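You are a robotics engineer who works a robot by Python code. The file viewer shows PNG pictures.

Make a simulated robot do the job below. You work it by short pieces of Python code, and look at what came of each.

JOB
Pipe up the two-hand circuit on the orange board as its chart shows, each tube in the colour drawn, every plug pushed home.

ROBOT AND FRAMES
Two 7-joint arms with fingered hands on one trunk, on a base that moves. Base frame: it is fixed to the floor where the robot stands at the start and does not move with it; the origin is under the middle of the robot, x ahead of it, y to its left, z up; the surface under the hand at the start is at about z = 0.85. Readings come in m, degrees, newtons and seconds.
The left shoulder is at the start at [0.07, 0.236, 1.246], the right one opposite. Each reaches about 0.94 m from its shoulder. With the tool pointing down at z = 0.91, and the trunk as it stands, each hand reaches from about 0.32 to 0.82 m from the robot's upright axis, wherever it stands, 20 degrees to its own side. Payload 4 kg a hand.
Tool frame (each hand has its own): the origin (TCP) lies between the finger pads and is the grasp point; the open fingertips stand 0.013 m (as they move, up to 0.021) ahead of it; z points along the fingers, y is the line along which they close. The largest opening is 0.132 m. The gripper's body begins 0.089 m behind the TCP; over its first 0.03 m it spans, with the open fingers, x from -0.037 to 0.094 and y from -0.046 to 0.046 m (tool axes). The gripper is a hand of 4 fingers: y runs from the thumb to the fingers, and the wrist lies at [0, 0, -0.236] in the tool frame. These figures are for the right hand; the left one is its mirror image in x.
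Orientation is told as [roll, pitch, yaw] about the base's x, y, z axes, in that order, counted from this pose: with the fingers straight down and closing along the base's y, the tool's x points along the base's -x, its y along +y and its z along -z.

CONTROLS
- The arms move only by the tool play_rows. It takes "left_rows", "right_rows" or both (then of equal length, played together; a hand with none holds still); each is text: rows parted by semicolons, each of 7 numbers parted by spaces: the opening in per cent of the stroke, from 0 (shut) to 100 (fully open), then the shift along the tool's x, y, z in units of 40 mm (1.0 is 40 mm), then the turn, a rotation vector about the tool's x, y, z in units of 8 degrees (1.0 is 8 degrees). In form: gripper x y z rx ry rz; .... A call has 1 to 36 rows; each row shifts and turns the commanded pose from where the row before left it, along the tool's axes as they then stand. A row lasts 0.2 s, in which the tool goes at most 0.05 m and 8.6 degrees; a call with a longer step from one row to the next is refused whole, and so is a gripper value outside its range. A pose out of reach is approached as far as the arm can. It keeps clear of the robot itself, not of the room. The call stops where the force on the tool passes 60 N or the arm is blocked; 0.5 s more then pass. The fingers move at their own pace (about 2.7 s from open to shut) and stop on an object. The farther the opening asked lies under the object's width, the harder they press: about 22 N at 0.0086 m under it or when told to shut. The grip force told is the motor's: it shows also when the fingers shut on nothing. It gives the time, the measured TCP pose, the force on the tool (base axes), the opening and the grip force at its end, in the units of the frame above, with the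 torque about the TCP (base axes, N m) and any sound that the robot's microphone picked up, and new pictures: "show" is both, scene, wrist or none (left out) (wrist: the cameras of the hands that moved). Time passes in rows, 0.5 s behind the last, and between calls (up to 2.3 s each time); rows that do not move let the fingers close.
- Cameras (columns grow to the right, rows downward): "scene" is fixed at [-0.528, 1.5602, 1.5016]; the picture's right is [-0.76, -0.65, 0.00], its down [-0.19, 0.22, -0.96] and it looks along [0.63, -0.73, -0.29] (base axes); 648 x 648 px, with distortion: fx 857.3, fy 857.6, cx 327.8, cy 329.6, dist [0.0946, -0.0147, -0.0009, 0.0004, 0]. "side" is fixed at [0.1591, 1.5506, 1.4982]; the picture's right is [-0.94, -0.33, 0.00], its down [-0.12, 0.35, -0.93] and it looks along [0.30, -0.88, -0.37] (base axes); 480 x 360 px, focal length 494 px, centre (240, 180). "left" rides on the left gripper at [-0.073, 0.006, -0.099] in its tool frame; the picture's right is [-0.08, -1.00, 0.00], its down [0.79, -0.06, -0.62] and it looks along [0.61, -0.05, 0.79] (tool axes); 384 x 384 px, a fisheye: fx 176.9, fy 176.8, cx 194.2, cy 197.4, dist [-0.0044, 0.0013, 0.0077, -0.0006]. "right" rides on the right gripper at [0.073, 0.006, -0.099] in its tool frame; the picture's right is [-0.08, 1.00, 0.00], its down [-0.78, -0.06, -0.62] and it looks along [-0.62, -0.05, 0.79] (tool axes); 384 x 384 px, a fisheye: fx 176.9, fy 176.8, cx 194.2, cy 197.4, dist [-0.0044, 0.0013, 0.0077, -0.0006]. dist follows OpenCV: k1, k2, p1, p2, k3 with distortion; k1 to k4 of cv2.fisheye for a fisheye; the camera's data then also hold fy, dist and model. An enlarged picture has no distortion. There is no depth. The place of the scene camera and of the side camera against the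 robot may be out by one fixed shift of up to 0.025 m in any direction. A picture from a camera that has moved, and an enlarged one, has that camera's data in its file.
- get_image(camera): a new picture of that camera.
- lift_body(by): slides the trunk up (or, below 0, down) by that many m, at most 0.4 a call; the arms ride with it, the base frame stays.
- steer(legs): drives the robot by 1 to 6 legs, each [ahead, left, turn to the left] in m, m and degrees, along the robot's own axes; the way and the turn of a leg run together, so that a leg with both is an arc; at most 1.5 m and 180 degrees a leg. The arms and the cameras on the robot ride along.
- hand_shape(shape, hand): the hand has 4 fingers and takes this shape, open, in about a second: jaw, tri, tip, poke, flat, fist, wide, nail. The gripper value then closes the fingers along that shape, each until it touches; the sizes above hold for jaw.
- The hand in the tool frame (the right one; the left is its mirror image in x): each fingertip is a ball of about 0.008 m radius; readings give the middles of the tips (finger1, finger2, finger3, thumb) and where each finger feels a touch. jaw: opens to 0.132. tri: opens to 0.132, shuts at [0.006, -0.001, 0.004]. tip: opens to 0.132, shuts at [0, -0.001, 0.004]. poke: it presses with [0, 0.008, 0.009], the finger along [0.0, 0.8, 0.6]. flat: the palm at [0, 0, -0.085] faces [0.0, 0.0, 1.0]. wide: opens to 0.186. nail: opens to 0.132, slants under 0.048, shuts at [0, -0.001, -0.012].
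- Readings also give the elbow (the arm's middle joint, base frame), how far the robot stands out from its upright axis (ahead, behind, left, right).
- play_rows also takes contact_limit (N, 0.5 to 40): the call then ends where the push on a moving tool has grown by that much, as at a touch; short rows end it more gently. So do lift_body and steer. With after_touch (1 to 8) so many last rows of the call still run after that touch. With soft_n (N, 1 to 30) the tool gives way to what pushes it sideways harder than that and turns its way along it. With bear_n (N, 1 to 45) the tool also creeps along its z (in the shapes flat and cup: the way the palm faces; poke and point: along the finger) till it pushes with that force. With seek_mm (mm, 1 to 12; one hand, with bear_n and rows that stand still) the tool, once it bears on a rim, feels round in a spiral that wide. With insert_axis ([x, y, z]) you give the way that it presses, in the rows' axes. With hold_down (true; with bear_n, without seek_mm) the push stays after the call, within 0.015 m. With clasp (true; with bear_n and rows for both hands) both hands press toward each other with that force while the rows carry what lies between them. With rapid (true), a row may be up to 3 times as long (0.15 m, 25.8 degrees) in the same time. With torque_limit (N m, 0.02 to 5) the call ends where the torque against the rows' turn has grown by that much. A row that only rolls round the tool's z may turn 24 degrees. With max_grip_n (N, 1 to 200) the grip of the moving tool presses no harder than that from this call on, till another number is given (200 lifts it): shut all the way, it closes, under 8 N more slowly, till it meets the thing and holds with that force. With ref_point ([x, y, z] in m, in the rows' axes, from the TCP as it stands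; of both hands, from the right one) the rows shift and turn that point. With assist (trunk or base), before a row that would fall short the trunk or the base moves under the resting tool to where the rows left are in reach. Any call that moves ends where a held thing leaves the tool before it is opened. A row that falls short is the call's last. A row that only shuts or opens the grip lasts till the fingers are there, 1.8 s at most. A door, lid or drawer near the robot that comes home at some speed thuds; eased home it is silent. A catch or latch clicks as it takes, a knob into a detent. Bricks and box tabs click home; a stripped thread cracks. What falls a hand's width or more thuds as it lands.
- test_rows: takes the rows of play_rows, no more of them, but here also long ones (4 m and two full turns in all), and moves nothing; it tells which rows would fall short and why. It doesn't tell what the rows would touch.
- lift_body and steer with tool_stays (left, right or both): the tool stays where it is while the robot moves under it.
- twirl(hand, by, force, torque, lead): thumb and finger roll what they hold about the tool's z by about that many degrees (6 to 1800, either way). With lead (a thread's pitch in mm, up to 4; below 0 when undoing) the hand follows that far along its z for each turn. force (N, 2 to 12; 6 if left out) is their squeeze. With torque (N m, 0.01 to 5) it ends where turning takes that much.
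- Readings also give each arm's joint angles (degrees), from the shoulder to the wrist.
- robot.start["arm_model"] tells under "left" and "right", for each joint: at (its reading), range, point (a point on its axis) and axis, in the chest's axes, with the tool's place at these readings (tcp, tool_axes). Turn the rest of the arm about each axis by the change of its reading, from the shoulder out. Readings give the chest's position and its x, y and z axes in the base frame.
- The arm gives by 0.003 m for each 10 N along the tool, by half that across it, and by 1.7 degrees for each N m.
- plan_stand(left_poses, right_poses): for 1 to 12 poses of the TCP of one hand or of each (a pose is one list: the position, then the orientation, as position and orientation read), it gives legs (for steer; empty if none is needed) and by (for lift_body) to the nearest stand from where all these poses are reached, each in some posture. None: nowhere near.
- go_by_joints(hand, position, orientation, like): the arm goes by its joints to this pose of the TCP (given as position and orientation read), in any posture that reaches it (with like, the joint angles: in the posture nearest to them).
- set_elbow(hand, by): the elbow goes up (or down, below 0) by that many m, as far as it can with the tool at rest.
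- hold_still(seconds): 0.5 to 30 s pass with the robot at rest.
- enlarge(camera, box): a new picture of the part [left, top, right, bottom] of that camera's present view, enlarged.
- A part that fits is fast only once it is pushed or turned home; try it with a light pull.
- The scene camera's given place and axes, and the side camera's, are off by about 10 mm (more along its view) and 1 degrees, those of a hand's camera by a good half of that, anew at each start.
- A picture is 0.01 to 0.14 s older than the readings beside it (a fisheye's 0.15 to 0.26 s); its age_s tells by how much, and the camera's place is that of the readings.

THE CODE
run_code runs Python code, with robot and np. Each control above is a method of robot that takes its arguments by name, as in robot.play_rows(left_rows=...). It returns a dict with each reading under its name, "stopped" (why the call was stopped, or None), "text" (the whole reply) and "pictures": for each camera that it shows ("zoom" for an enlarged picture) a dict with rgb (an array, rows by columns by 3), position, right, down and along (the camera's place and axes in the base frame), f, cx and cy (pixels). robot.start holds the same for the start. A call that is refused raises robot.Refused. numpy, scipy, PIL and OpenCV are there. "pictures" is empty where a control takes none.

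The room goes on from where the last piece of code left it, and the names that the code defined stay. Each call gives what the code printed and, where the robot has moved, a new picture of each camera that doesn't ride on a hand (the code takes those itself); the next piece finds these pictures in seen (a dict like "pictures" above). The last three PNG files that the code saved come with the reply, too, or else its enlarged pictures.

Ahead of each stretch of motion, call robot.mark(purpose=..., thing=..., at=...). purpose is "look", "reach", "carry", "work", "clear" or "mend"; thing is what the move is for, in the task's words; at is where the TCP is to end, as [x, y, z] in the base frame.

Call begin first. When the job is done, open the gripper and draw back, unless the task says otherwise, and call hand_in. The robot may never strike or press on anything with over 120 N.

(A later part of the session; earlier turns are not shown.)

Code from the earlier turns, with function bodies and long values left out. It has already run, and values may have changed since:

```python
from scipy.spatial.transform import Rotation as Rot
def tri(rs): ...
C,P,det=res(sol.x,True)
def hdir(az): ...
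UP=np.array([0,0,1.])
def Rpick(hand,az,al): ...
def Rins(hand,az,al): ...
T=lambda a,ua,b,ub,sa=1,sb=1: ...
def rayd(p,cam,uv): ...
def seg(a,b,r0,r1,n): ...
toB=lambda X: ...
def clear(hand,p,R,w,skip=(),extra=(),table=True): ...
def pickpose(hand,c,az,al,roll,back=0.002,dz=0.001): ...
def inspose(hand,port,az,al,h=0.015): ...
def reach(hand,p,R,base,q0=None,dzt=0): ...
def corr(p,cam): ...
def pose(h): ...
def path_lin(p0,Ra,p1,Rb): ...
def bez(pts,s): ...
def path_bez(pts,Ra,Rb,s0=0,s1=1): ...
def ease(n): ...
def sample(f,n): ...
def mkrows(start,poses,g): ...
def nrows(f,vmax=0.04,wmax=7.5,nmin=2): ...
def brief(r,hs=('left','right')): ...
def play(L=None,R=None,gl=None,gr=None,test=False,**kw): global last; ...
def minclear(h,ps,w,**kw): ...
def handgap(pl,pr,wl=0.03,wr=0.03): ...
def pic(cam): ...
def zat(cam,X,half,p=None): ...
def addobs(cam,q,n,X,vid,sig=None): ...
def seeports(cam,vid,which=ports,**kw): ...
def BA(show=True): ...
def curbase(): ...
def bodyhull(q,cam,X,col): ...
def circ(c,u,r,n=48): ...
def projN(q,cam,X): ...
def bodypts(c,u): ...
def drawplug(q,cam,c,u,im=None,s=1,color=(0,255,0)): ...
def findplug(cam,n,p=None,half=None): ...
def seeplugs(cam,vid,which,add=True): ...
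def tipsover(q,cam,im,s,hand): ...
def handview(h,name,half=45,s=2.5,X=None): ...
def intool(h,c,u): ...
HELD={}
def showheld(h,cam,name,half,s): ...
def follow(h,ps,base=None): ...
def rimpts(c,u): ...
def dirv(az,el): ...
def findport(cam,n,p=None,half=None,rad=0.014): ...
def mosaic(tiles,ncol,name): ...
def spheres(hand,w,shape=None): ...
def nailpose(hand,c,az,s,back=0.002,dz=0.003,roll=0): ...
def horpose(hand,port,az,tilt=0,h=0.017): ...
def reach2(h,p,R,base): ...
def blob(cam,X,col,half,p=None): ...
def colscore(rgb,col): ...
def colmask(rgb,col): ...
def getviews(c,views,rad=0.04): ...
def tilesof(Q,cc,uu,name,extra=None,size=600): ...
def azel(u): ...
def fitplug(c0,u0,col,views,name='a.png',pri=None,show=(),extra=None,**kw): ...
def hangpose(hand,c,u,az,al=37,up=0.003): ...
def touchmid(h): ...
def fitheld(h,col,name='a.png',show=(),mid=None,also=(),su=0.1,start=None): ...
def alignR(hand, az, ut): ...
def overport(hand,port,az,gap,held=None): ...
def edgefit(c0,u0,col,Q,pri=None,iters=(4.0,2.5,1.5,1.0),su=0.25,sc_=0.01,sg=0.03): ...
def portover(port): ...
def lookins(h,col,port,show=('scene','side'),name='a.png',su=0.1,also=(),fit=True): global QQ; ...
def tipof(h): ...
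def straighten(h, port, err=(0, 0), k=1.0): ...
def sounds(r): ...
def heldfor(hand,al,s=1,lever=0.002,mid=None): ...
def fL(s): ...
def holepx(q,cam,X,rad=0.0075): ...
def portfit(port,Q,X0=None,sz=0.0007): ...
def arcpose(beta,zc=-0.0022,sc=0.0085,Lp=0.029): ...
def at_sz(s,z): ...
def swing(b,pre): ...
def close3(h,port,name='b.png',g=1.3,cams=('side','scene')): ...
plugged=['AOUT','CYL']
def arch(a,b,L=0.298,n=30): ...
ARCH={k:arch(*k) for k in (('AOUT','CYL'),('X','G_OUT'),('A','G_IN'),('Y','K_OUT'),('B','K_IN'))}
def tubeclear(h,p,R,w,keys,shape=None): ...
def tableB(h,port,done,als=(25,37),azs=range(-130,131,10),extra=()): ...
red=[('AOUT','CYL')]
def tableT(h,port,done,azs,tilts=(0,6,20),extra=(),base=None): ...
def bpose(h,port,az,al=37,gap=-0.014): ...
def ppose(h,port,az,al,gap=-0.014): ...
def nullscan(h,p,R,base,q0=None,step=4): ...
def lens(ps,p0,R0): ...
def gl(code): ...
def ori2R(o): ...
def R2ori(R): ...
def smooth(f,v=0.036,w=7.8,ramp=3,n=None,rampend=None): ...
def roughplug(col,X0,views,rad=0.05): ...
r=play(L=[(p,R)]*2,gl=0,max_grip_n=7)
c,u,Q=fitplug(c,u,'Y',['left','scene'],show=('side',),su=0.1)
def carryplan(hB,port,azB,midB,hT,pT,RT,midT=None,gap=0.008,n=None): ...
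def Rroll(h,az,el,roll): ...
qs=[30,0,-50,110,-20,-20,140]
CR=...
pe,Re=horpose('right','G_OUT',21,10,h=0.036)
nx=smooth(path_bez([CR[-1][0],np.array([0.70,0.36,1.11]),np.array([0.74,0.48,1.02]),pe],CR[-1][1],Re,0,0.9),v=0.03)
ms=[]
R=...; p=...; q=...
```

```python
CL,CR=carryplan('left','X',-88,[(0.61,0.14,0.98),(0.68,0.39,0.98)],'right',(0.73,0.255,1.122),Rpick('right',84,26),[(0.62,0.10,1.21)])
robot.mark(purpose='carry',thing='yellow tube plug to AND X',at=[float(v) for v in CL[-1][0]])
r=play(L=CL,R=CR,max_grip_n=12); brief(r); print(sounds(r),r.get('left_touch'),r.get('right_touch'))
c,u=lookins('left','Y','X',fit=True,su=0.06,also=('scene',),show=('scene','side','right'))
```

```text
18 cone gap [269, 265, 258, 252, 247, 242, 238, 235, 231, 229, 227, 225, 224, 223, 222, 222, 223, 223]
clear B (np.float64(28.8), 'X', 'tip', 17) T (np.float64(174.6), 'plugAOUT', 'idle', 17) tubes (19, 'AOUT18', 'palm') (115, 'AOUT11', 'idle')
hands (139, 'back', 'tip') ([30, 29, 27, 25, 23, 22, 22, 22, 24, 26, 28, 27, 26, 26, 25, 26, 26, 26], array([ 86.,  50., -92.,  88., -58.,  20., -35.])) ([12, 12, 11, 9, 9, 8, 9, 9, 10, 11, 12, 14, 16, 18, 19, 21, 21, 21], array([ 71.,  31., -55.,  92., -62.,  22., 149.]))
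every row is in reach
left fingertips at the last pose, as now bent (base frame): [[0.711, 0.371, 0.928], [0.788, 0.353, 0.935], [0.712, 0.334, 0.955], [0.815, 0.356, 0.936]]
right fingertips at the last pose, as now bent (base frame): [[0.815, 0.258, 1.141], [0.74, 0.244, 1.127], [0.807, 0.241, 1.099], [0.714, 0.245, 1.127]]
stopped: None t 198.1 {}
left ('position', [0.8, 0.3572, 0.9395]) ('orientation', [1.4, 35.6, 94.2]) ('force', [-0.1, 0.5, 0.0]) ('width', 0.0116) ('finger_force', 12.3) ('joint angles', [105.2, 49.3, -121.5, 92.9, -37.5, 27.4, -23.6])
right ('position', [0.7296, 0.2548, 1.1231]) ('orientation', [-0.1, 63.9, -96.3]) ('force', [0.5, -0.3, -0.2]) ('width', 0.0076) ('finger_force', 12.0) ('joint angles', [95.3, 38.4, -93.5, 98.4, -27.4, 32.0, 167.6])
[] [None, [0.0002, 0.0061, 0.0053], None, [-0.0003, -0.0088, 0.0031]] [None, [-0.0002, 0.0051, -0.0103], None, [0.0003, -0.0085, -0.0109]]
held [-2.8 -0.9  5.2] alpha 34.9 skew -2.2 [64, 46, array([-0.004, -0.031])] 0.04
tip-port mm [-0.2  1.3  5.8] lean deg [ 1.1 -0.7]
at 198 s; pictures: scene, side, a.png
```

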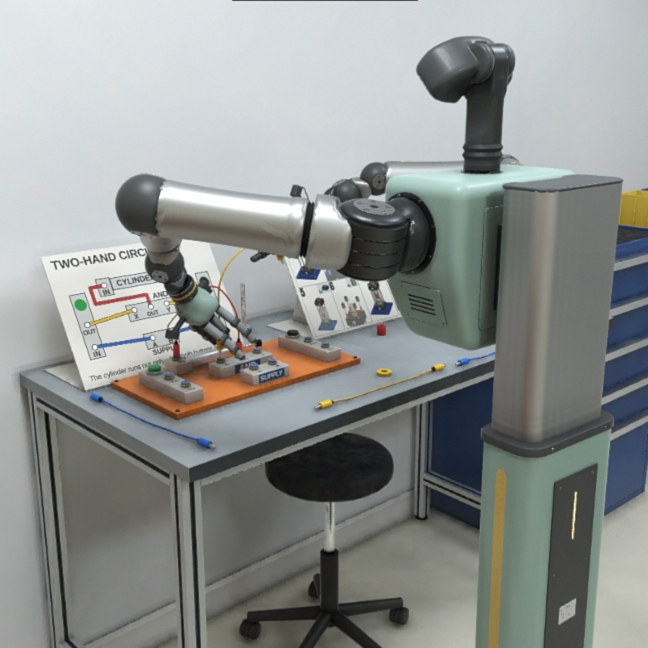

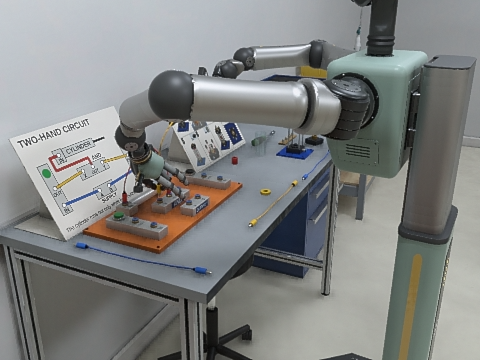

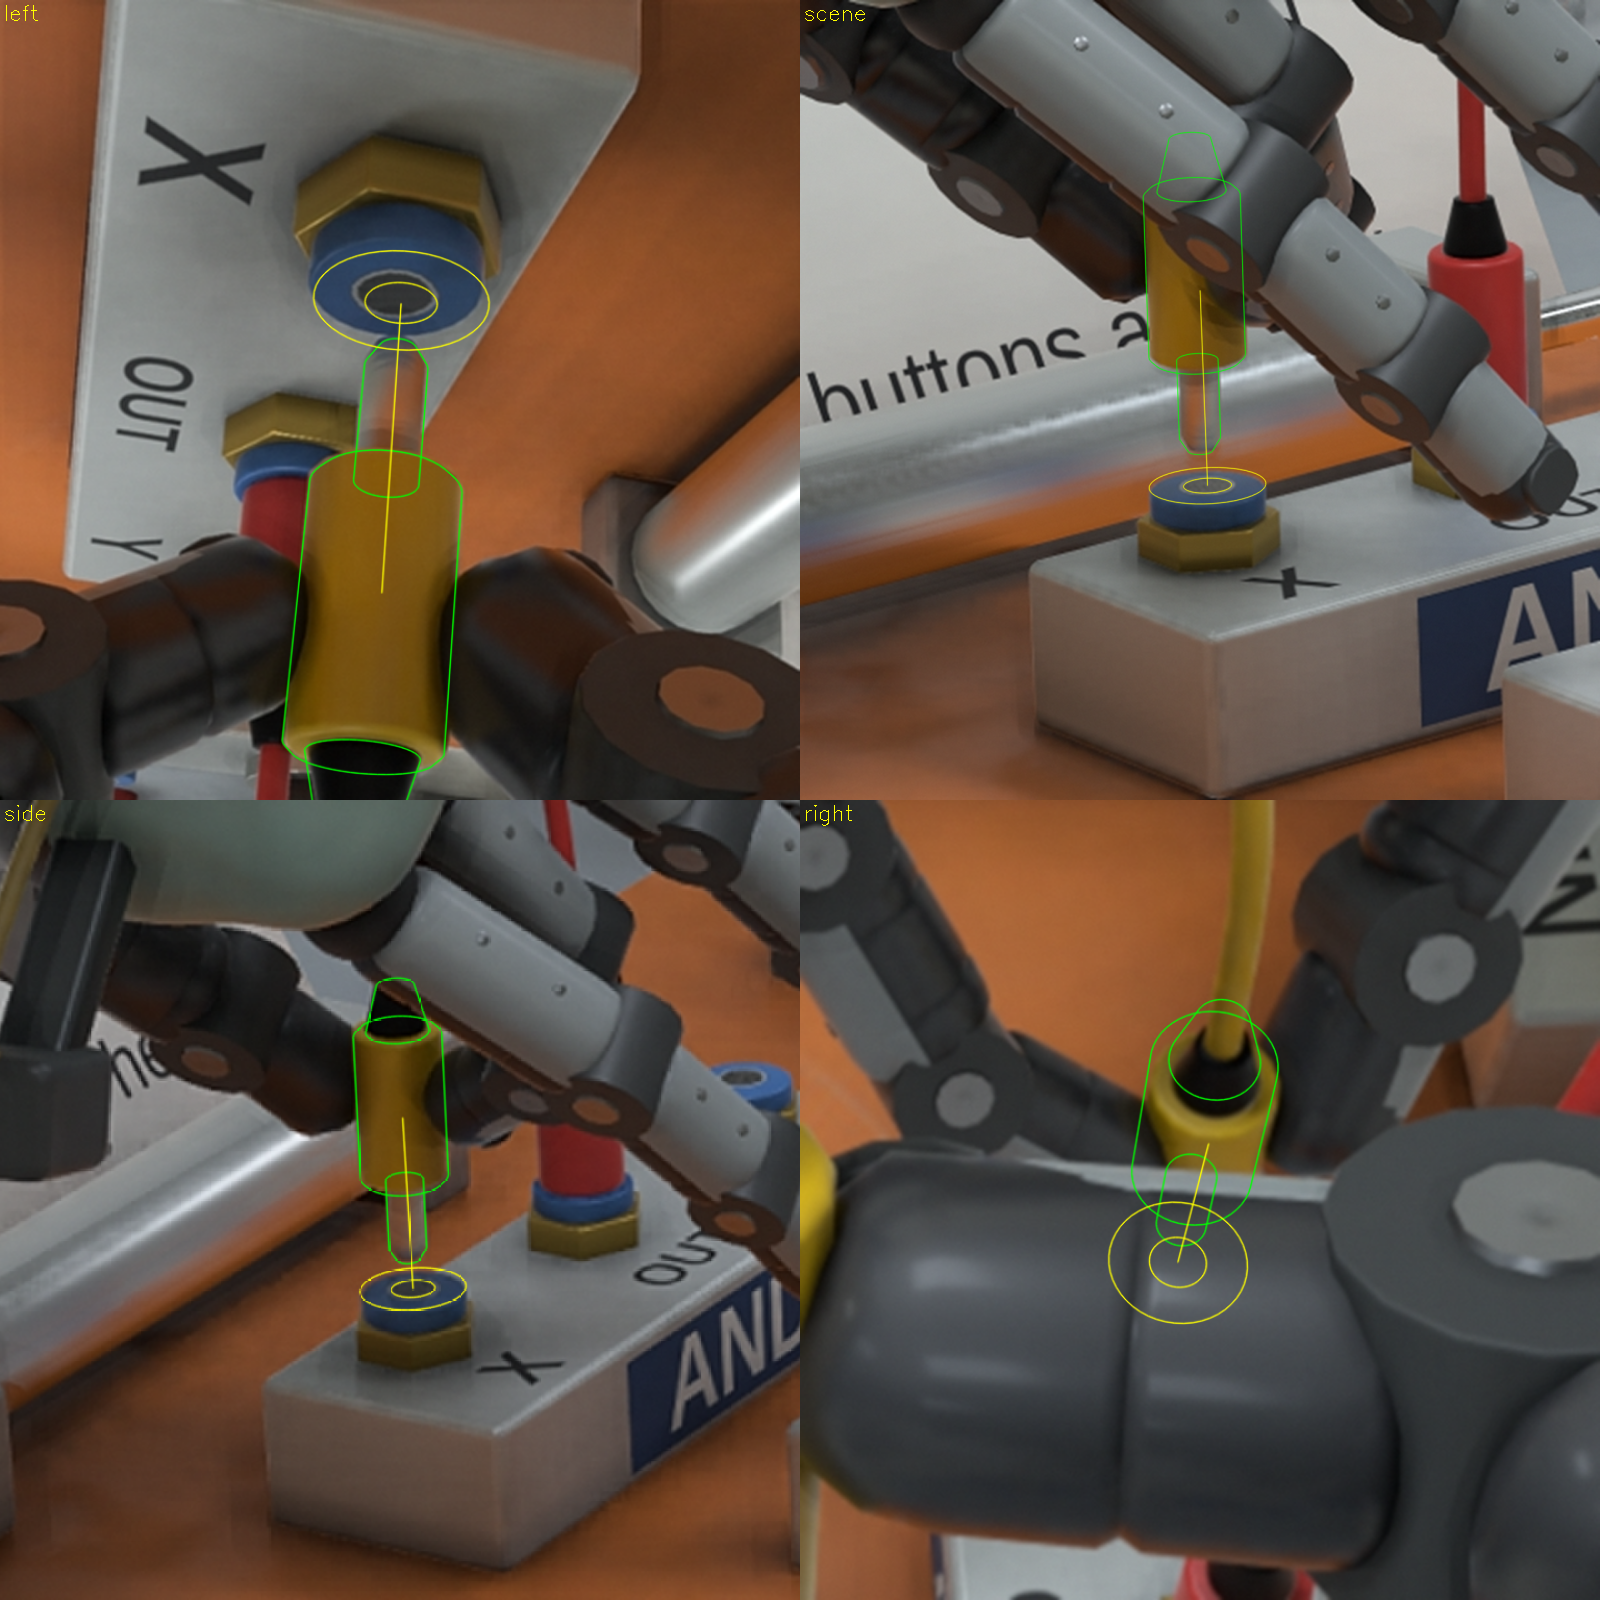

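```python
def descend(h,port,err=(0,0),k=1.0,lim=4.0,end=-0.0105):
    G=straighten(h,port,err,k); tip,u=tipof(h); g0=(tip-P[port])[2]
    gs=list(np.arange(g0-0.0015,end-1e-4,-0.0015)); ps=[G(g) for g in gs]
    robot.mark(purpose='work',thing='push plug home into '+NAME[port],at=[float(v) for v in G(-0.014)[0]])
    r=play(**{h[0].upper():ps},contact_limit=lim); brief(r,(h,)); print(sounds(r))
    tip,u=tipof(h); print('tip-port',((tip-P[port])*1000).round(1)); return r
NAME={'X':'AND X','Y':'AND Y','A':'SUPPLY A','B':'SUPPLY B','G_OUT':'green button OUT','G_IN':'green button IN','K_OUT':'black button OUT','K_IN':'black button IN'}
r=descend('left','X',err=(0.0005,-0.0001)); close3('left','X')
```

```text
stopped: stopped in row 10 (left hand): the force on the tool changed by as much as was asked; the commanded pose now lies on the row's line, as far along as the tool got t 200.7 {}
left ('position', [0.7992, 0.3559, 0.9273]) ('orientation', [2.6, 34.5, 94.7]) ('force', [0.7, -0.2, -2.9]) ('width', 0.0116) ('finger_force', 11.7) ('joint angles', [104.5, 47.7, -122.7, 91.5, -36.9, 27.8, -23.2])
["stopped in row 10 (left hand): the force on the tool changed by as much as was asked; the commanded pose now lies on the row's line, as far along as the tool got"]
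tip-port [-1.6  0.6 -6.5]
at 201 s; pictures: scene, side, b.png
```

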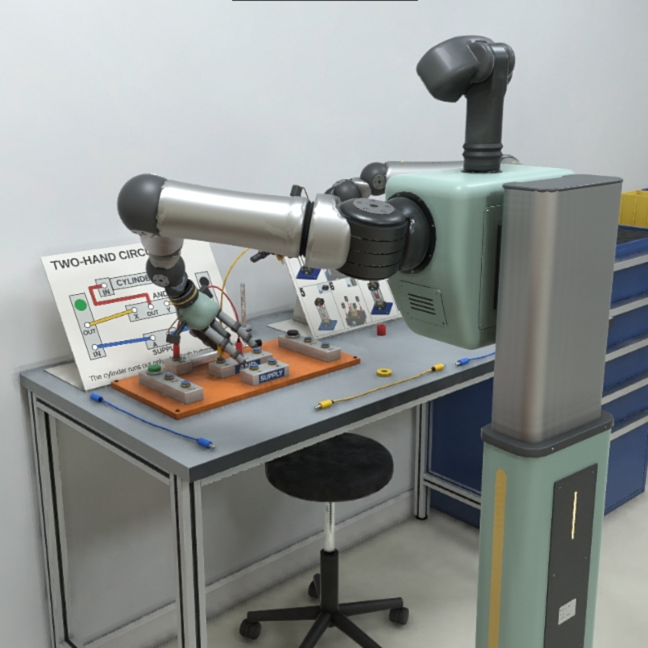

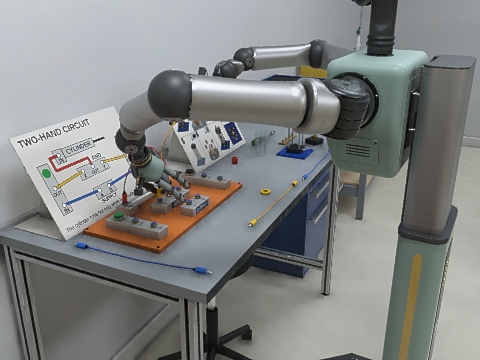

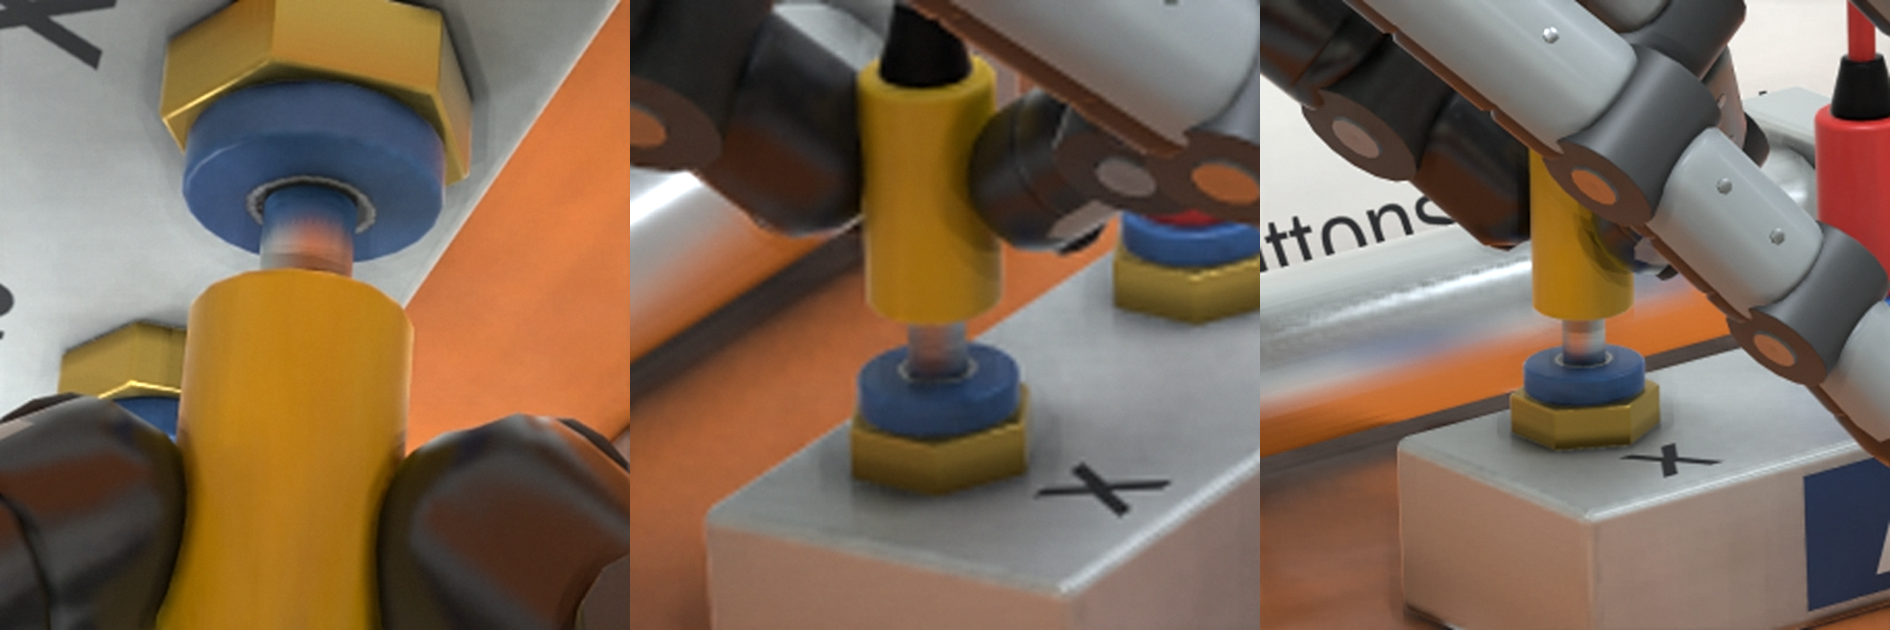

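```python
def push(h,port,mm,side=(0,0)):
    p,R=pose(h); n=max(2,int(round(mm/1.7))); ps=[(p-UP*mm/1000*k/n+np.r_[side,0]*min(1,k/3),R) for k in range(1,n+1)]; ps+=[ps[-1]]*3
    r=play(**{h[0].upper():ps},max_grip_n=22); brief(r,(h,)); print(sounds(r),r.get(h+'_mean force'),r.get(h+'_touch')); return r
r=push('left','X',15); close3('left','X')
```

```text
stopped: None t 203.4 {}
left ('position', [0.802, 0.3549, 0.922]) ('orientation', [2.3, 35.0, 94.4]) ('force', [-2.8, 1.9, 14.2]) ('width', 0.0112) ('finger_force', 22.1) ('joint angles', [103.2, 47.3, -122.5, 90.5, -36.1, 27.8, -23.9])
[] [-2.31, 1.92, 13.74] [None, [-0.0001, 0.0074, 0.0057], None, [-0.0005, -0.0066, 0.0018]]
at 203 s; pictures: scene, side, b.png
```

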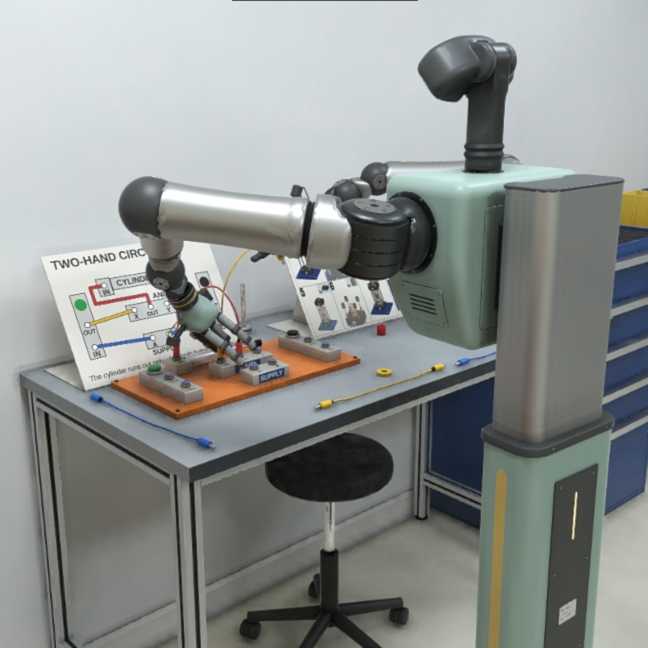

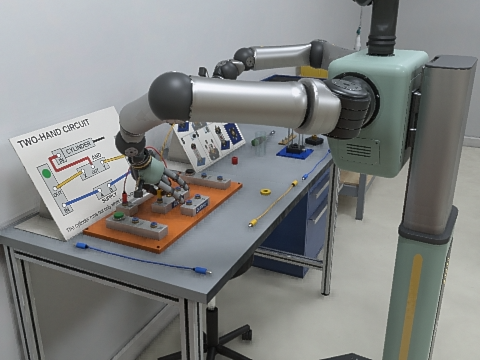

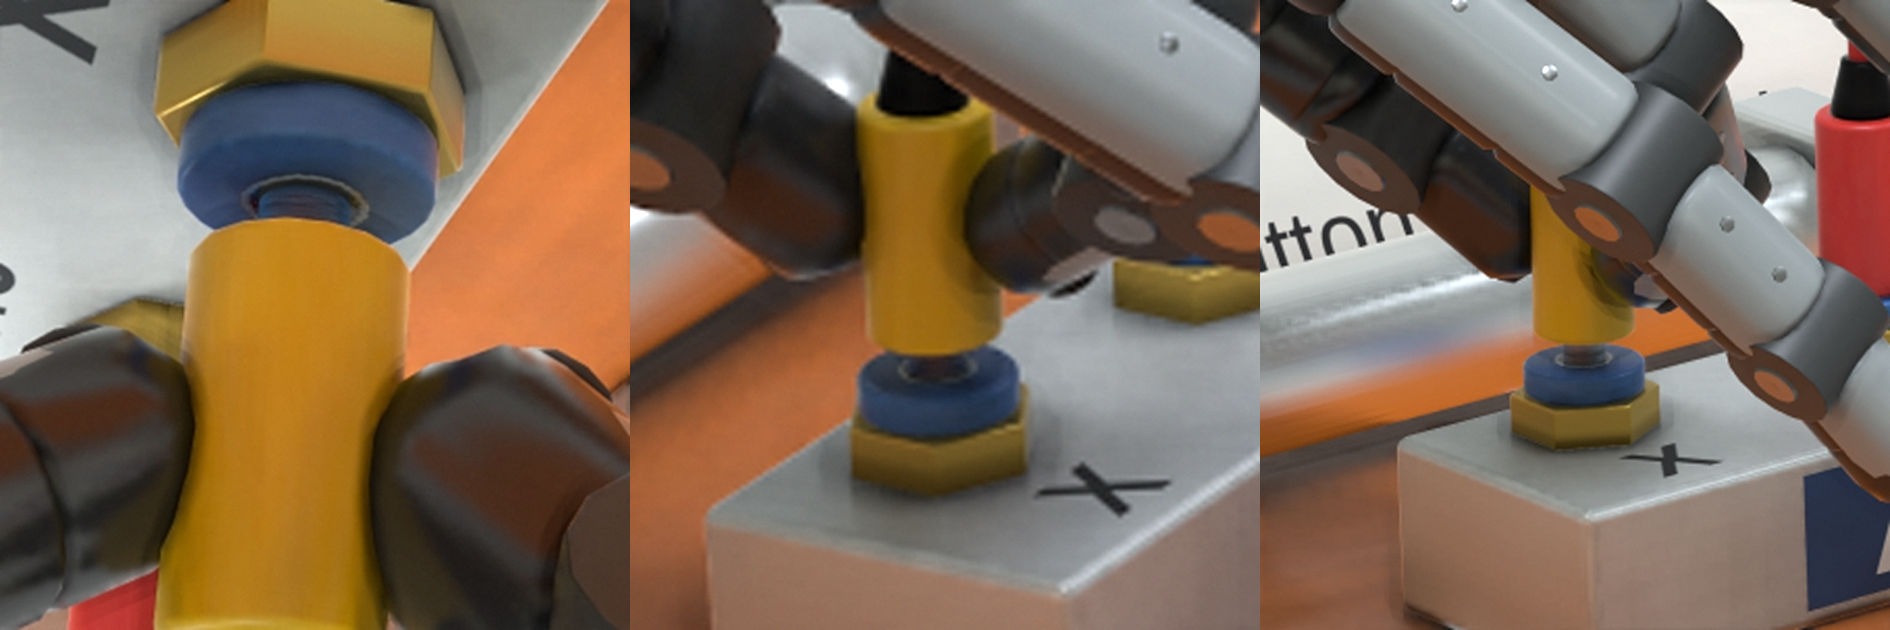

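```python
r=push('left','X',6,side=(-0.0022,0.0014)); close3('left','X')
```

```text
stopped: None t 204.8 {'heard': 'snap'}
left ('position', [0.7993, 0.3547, 0.9175]) ('orientation', [1.9, 35.1, 94.2]) ('force', [0.4, 0.4, 16.7]) ('width', 0.0113) ('finger_force', 22.1) ('joint angles', [102.8, 47.7, -122.5, 90.7, -35.6, 27.2, -24.2])
['heard: snap'] [0.09, 0.81, 16.91] [None, [0.0, 0.0071, 0.0035], None, [0.0001, -0.0069, 0.002]]
at 205 s; pictures: scene, side, b.png
```

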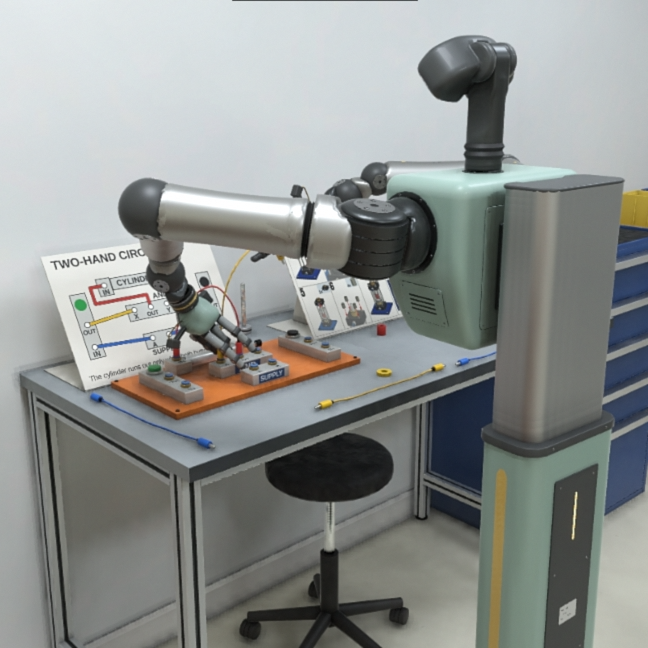

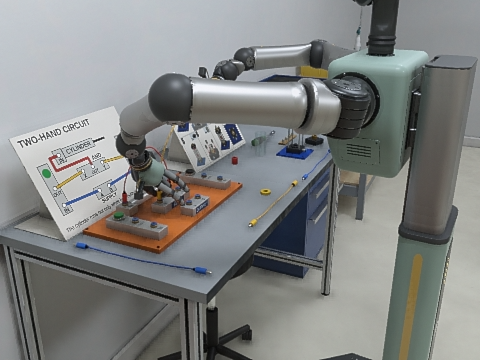

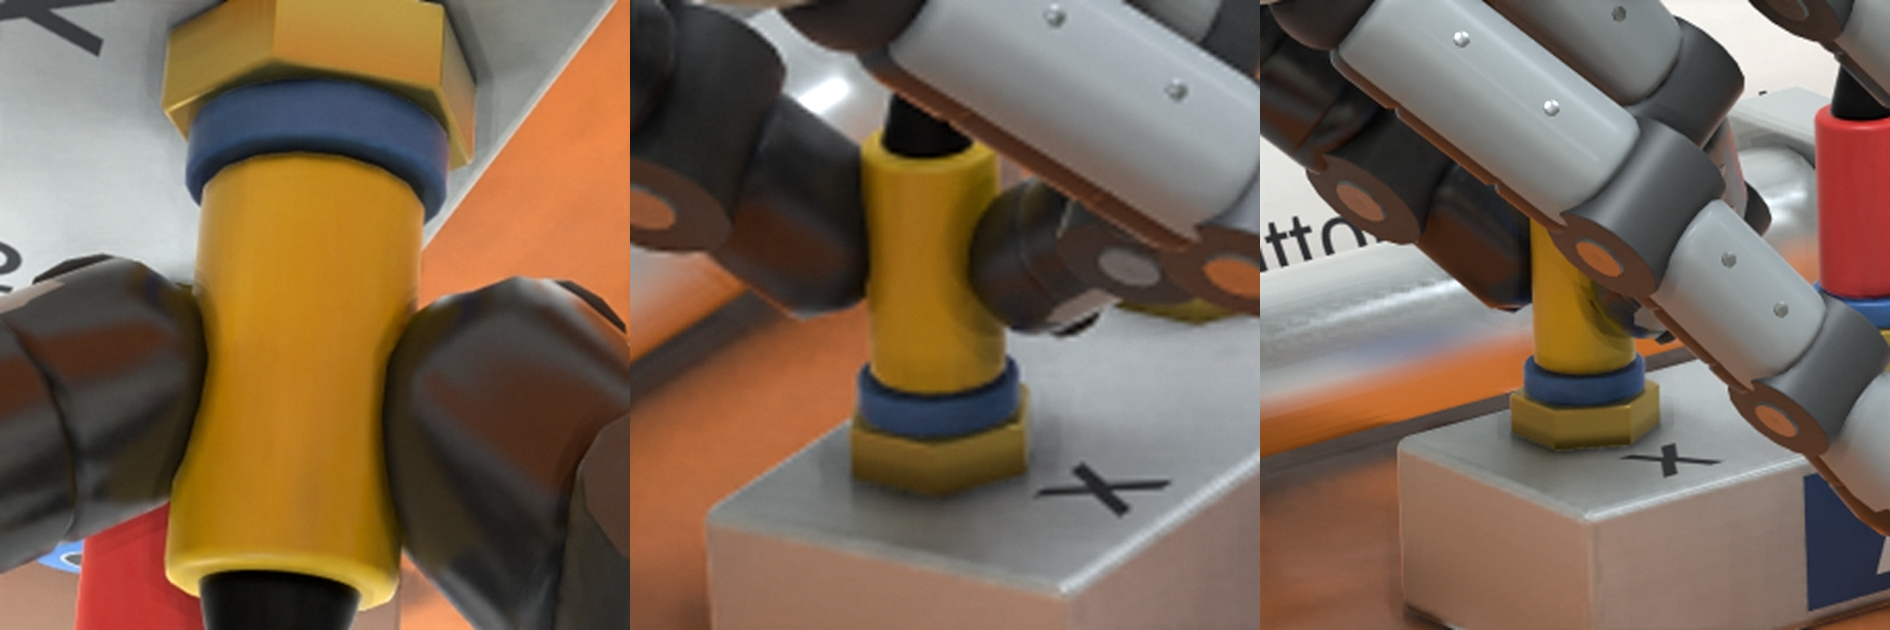

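```python
def pull(h,port,mm,side=(0,0)):
    p,R=pose(h); robot.mark(purpose='work',thing='light pull on the plug in '+NAME[port],at=[float(v) for v in p+UP*0.003])
    ps=[(p+(UP*mm/1000+np.r_[side,0])*k/4,R) for k in range(1,5)]; ps+=[ps[-1]]*3
    r=play(**{h[0].upper():ps}); brief(r,(h,)); print(sounds(r),r.get(h+'_mean force')); return r
r=pull('left','X',12.5,side=(0.002,-0.001)); close3('left','X')
pl0,Rl0=pose('left'); pwL=np.array([0.70,0.66,1.15]); RwL=Rins('left',-65,37)
out=smooth(path_bez([pl0,pl0-Rl0[:,2]*0.07+hdir(92)*0.02,np.array([0.78,0.54,1.10]),pwL],Rl0,RwL,0.15,1),ramp=5)
print(minclear('left',out,0.03),[tubeclear('left',*x,0.03,red)[0] for x in out],follow('left',out),play(L=out,test=True)[:100])
```

```text
stopped: None t 206.3 {}
left ('position', [0.7998, 0.3569, 0.9189]) ('orientation', [2.7, 34.5, 94.8]) ('force', [-1.6, 1.4, -3.0]) ('width', 0.0111) ('finger_force', 22.0) ('joint angles', [103.2, 47.4, -122.3, 90.8, -36.6, 27.5, -23.8])
[] [-1.16, 0.43, -1.96]
(np.float64(11.1), 'X', 'tip', 0) [24, 24, 22, 26, 42, 65, 88, 114, 144, 176, 208, 242, 272, 296, 313, 323, 326] ([30, 26, 25, 23, 22, 21, 19, 17, 14, 11, 8, 3, -10, -38, -61, -76, -81], array([108.,  89., -76.,  97., -83.,  30., -40.])) left hand would fall short: row 14, 15, 16 (row 14: joint 1, 3, 5 at its end (1 is at the shoulder);
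at 206 s; pictures: scene, side, b.png
```

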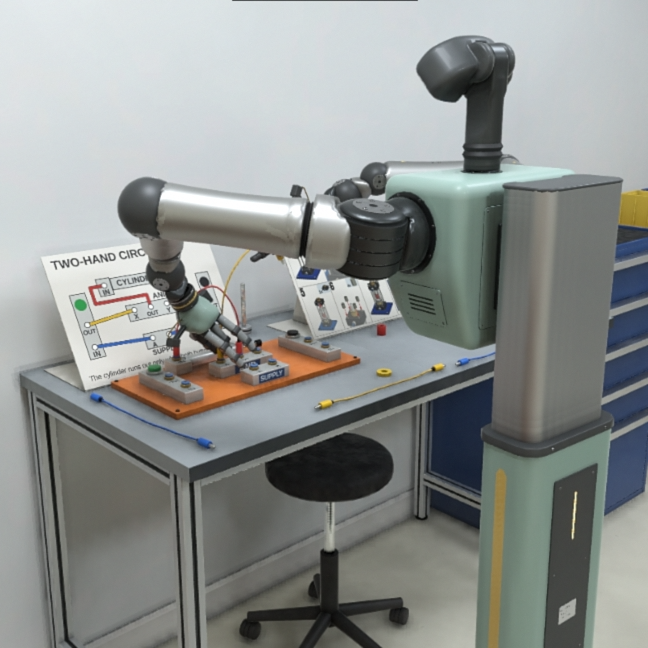

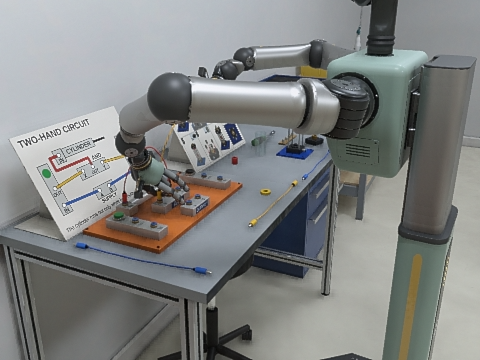

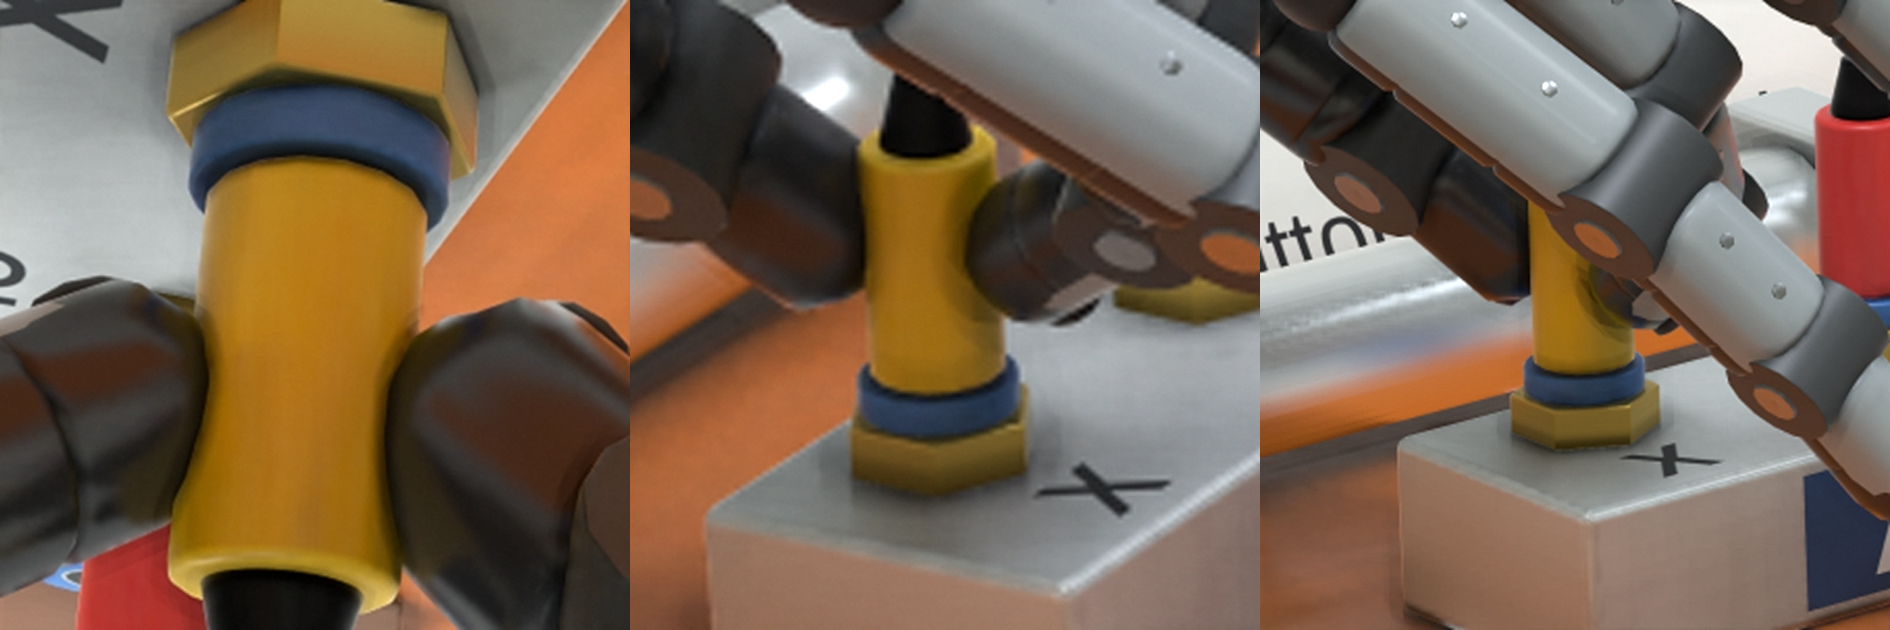

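```python
plugged=['AOUT','CYL','X']
pwL=np.array([0.68,0.67,1.12]); RwL=Rins('left',-60,62)
fo=path_bez([pl0,pl0-Rl0[:,2]*0.07+hdir(92)*0.02,np.array([0.78,0.55,1.08]),pwL],Rl0,RwL,0.15,1)
out=smooth(fo,ramp=5)
print(len(out),minclear('left',out,0.03),follow('left',out),play(L=out,test=True)[:100])
HELD['right']=heldfor('right',92,s=-1,lever=0.003); c,u,Q=fitheld('right','Y',su=0.1,also=('side',),show=('scene',))
```

```text
17 (np.float64(2.9), 'plugX', 'tip', 0) ([30, 26, 25, 24, 23, 23, 25, 27, 30, 35, 36, 34, 34, 34, 33, 32, 32], array([ 67., 115., -72., 109., -29.,  50., -24.])) every row is in reach
left fingertips at the last pose, as now bent (base frame): [[0.609, 0.637, 1.
plug [0.7268 0.2436 1.1254] az -102.0 el -67.4 [57, 7, array([-0.   ,  0.159])] med 0.05
held right [ -1.4  -1.7 -11.9] [-0.997 -0.038  0.062] alpha 86.5 skew -2.2
at 206 s; pictures: scene, side, a.png
```

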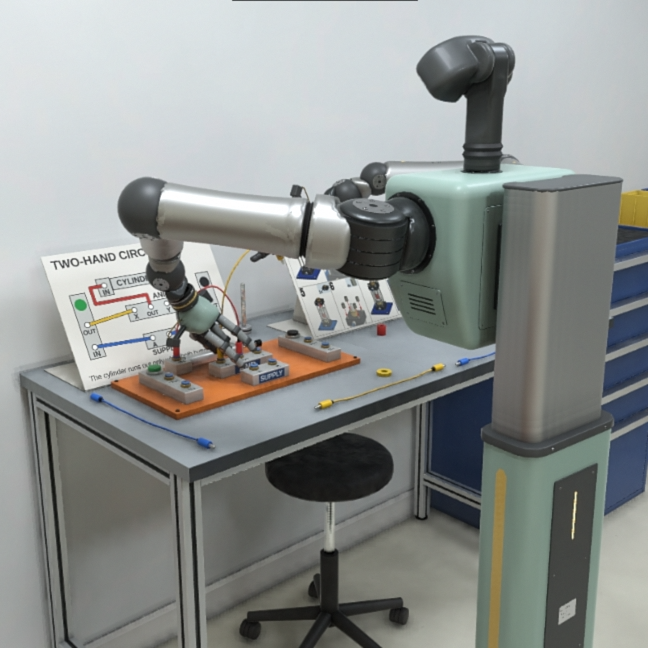

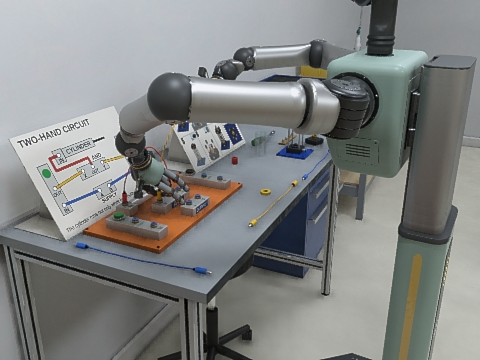

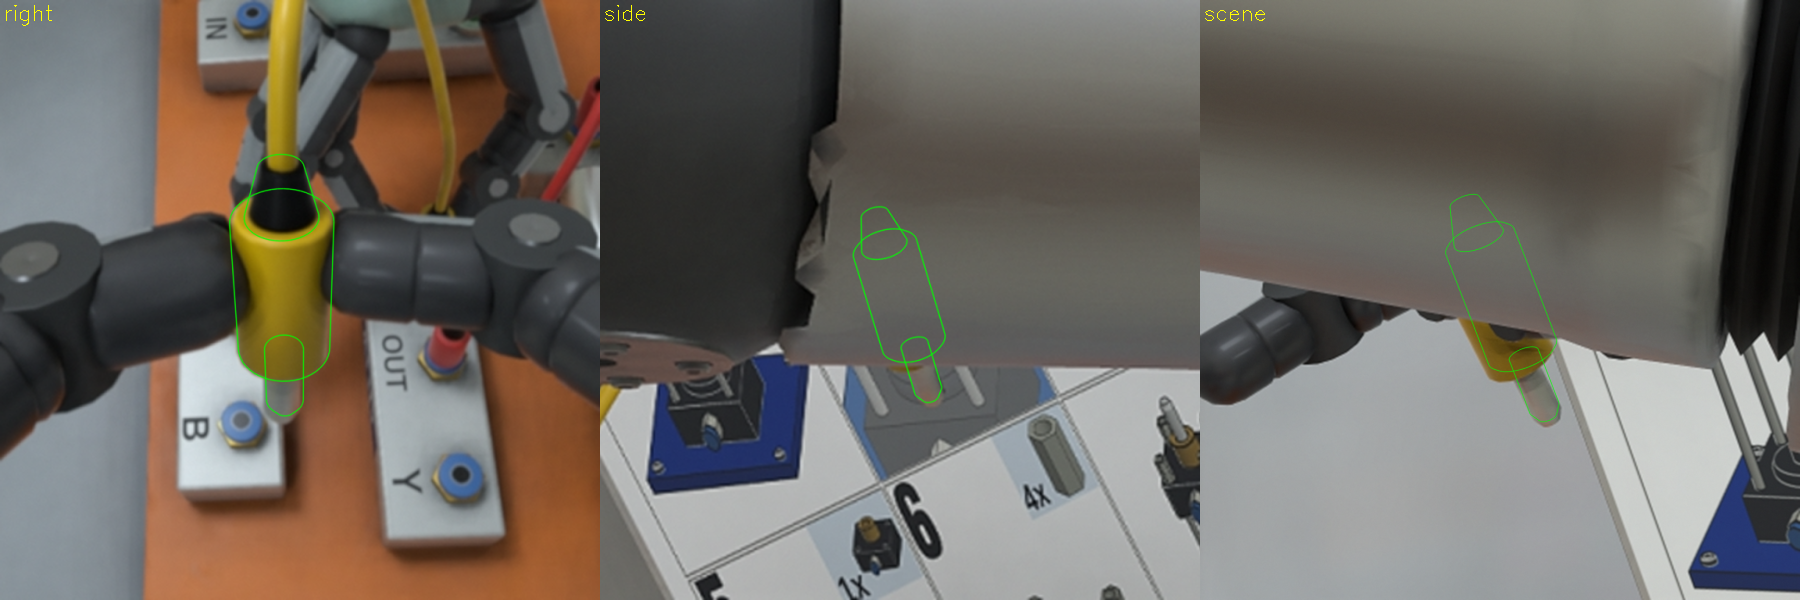

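```python
def release(h,port,to,g=22,dz=-0.002):
    p,R=pose(h); robot.mark(purpose='clear',thing='plug in '+NAME[port],at=[float(v) for v in to])
    r=play(**{h[0].upper():[(p+UP*dz,R)]*2,'g'+h[0]:[0,g]}); brief(r,(h,)); assert r[h+'_width']>0.02
release('left','X',pwL)
pl0,Rl0=pose('left')
out=smooth(path_bez([pl0,pl0-Rl0[:,2]*0.07+hdir(92)*0.02,np.array([0.78,0.55,1.08]),pwL],Rl0,RwL,0.15,1),ramp=5)
r=play(L=out); brief(r,('left',)); print(sounds(r))
HELD['right']=(np.array([-0.0025,-0.0017,-0.012]),np.array([-0.998,-0.05,0.0]))
def Tpose(h,port,az,tilt,gap):
    R=Rpick(h,az,tilt); ct,ut=HELD[h]; u=R@ut; la=np.cross(UP,hdir(az)); R=Rot.from_rotvec(R[:,2]*0).as_matrix()@R
    sk=np.arcsin(u@la); best=min([Rot.from_rotvec(hdir(az)*s*sk).as_matrix()@R for s in (1,-1)],key=lambda M:abs((M@ut)@la))
    return P[port]+UP*gap-best@(ct+ut*0.027),best
pr0,Rr0=pose('right'); pe,Re=Tpose('right','G_OUT',21,9,0.010)
nx=smooth(path_bez([pr0,np.array([0.68,0.36,1.10]),np.array([0.72,0.48,1.03]),pe+UP*0.03-hdir(21)*0.01,pe],Rr0,Re,0,0.85),v=0.026,rampend=4)
print(len(nx),follow('right',nx),minclear('right',nx,0.012),min(tubeclear('right',*x,0.012,red) for x in nx),min(handgap(pose('left'),x) for x in nx))
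print(play(R=nx,test=True)[:400]); print(clear('right',*Tpose('right','G_OUT',21,9,-0.004),0.012,skip=('G_OUT',)))
```

```text
stopped: None t 208.2 {}
left ('position', [0.8, 0.3551, 0.9177]) ('orientation', [2.6, 34.6, 94.7]) ('force', [-0.3, 0.1, 0.8]) ('width', 0.03) ('finger_force', 0.0) ('joint angles', [103.1, 47.4, -122.3, 90.9, -36.5, 27.3, -23.8])
stopped: None t 212.5 {}
left ('position', [0.6803, 0.6709, 1.1205]) ('orientation', [0.5, 62.0, 120.2]) ('force', [-0.1, -0.2, -0.7]) ('width', 0.03) ('finger_force', 0.0) ('joint angles', [125.5, 111.5, -102.1, 104.5, -70.7, 41.2, -39.9])
[]
18 ([18, 20, 19, 18, 17, 18, 22, 28, 23, 22, 22, 19, 15, 11, 9, 7, 7, 7], array([ 34., -16., -76.,  66.,  37., -28., 110.])) (np.float64(19.5), 'G', 'back', 17) (13, 'AOUT11', 'idle') (172, 'tip', 'act')
every row is in reach
right fingertips at the last pose, as now bent (base frame): [[0.853, 0.425, 0.965], [0.812, 0.486, 0.941], [0.847, 0.426, 0.919], [0.801, 0.51, 0.94]]
[(np.float64(9.7), 'G_IN', 'palm'), (np.float64(10.2), 'G', 'palm'), (np.float64(13.1), 'CYLb', 'idle')]
at 212 s; pictures: scene, side
```

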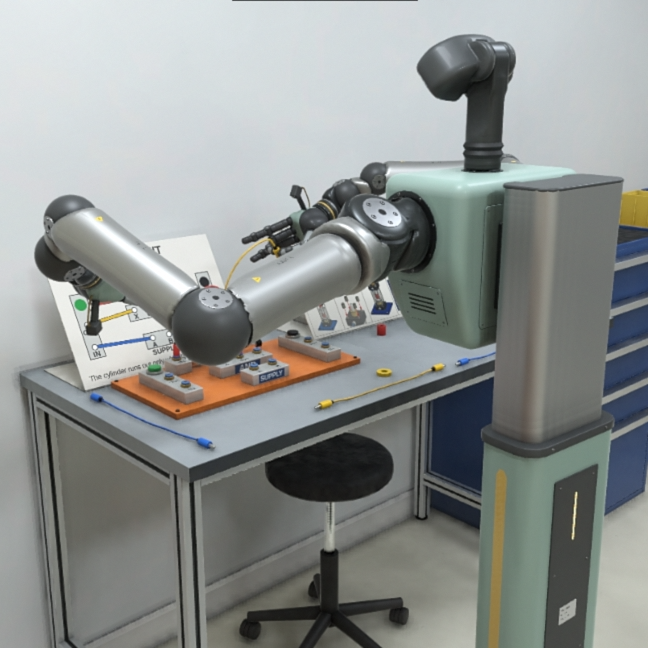

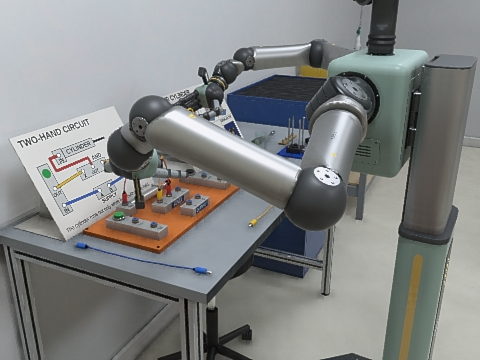

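```python
from scipy.optimize import brentq
def tubeshape(A,ta,B,tb,L=0.298,n=40):
    s=np.linspace(0,1,n)[:,None]
    def cur(k): return (1-s)**3*A+3*(1-s)**2*s*(A+ta*k)+3*(1-s)*s**2*(B+tb*k)+s**3*B
    ln=lambda k:np.linalg.norm(np.diff(cur(k),axis=0),axis=1).sum()-L
    return cur(brentq(ln,0,0.6)) if ln(0)<0 else cur(0)
def owntube(h,ps,port):
    o=[]; ct,ut=HELD[h]
    for p,R in ps:
        T=tubeshape(P[port]+UP*0.034,UP,p+R@(ct-ut*0.021),-R@ut); S,lab=spheres(h,0.012); X=S[:,:3]@R.T+p; mk=lab!='tip'
        D=np.linalg.norm(X[mk][:,None]-T[None,:-4],axis=2)-S[mk,3][:,None]-0.002; o.append(int(D.min()*1000))
    return o
print(owntube('right',nx,'X'))
nx=smooth(path_bez([pr0,np.array([0.64,0.34,1.10]),np.array([0.68,0.47,1.01]),pe+UP*0.03-hdir(21)*0.03,pe],Rr0,Re,0,0.8),v=0.026,rampend=4)
print(owntube('right',nx,'X'),follow('right',nx),minclear('right',nx,0.012),min(tubeclear('right',*x,0.012,red) for x in nx)); print(play(R=nx,test=True)[:100])
print([int(1000*np.linalg.norm(p+R@(HELD['right'][0]-HELD['right'][1]*0.021)-P['X']-UP*0.034)) for p,R in nx])
```

```text
[41, 42, 44, 45, 44, 38, 32, 26, 14, 2, -8, -2, 7, 19, 30, 39, 43, 44]
[41, 42, 42, 44, 45, 46, 38, 30, 23, 15, 8, 2, 4, 15, 29, 37, 42, 44] ([18, 20, 18, 16, 15, 16, 22, 27, 24, 24, 22, 18, 14, 11, 9, 8, 7, 6], array([ 34., -16., -76.,  66.,  37., -28., 110.])) (np.float64(16.3), 'plugX', 'idle', 13) (27, 'AOUT26', 'idle')
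every row is in reach
right fingertips at the last pose, as now bent (base frame): [[0.853, 0.425, 0
[242, 239, 233, 224, 215, 205, 194, 183, 173, 164, 156, 149, 145, 142, 142, 143, 145, 145]
at 212 s; pictures: scene, side
```

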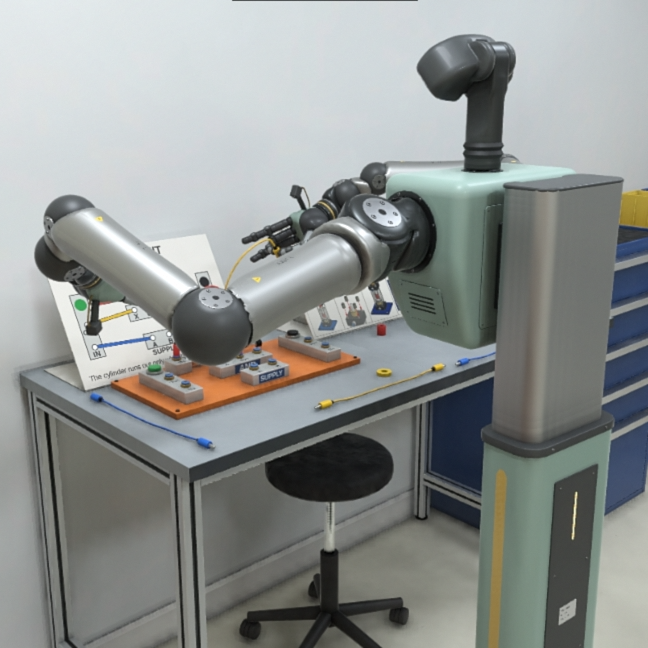

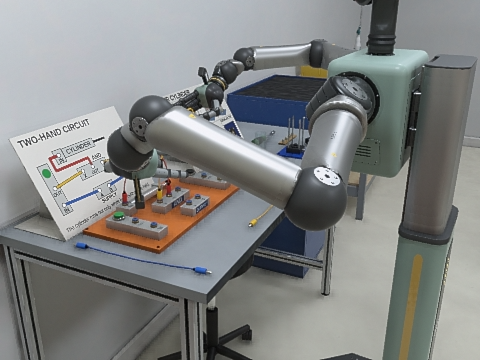

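```python
nx=smooth(path_bez([pr0,np.array([0.625,0.35,1.10]),np.array([0.655,0.505,1.02]),pe+UP*0.03-hdir(21)*0.03+np.array([0,0.01,0]),pe],Rr0,Re,0,0.8),v=0.026,rampend=4)
ot=owntube('right',nx,'X'); tx=play(R=nx,test=True); print(ot,minclear('right',nx,0.012),min(handgap(pose('left'),x) for x in nx),tx[:200])
assert min(ot)>8 and tx.startswith('every')
robot.mark(purpose='carry',thing='yellow tube plug to green button OUT',at=[float(v) for v in pe])
r=play(R=nx+[nx[-1]]*2); brief(r,('right',)); print(sounds(r),r.get('right_touch'),r['right_elbow'])
c,u=lookins('right','Y','G_OUT',fit=True,su=0.08,also=('scene','side'),show=('scene','side','left'))
```

```text
[41, 41, 42, 42, 43, 44, 36, 28, 21, 15, 11, 10, 11, 14, 23, 34, 40, 43, 44] (np.float64(19.5), 'G', 'back', 18) (157, 'idle', 'act') every row is in reach
right fingertips at the last pose, as now bent (base frame): [[0.853, 0.425, 0.966], [0.812, 0.486, 0.941], [0.847, 0.426, 0.92], [0.801, 0.51, 0.94]]
stopped: None t 216.7 {}
right ('position', [0.82, 0.5003, 0.9385]) ('orientation', [18.2, 80.8, -140.9]) ('force', [0.4, -0.6, -1.0]) ('width', 0.0071) ('finger_force', 11.9) ('joint angles', [54.1, -12.9, -102.5, 66.8, 38.3, -45.2, 142.1])
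[] [None, [0.0001, 0.005, -0.0094], None, [0.0001, -0.0086, -0.011]] [0.4778, 0.1, 1.0439]
held [-5.1 -1.7 -9.4] alpha 98.9 skew -1.4 [63, 28, 20, array([-0.032,  0.025,  0.076])] 0.06
tip-port mm [ 0.2 -1.3  8.3] lean deg [-15.7  -7.5]
at 217 s; pictures: scene, side, a.png
```

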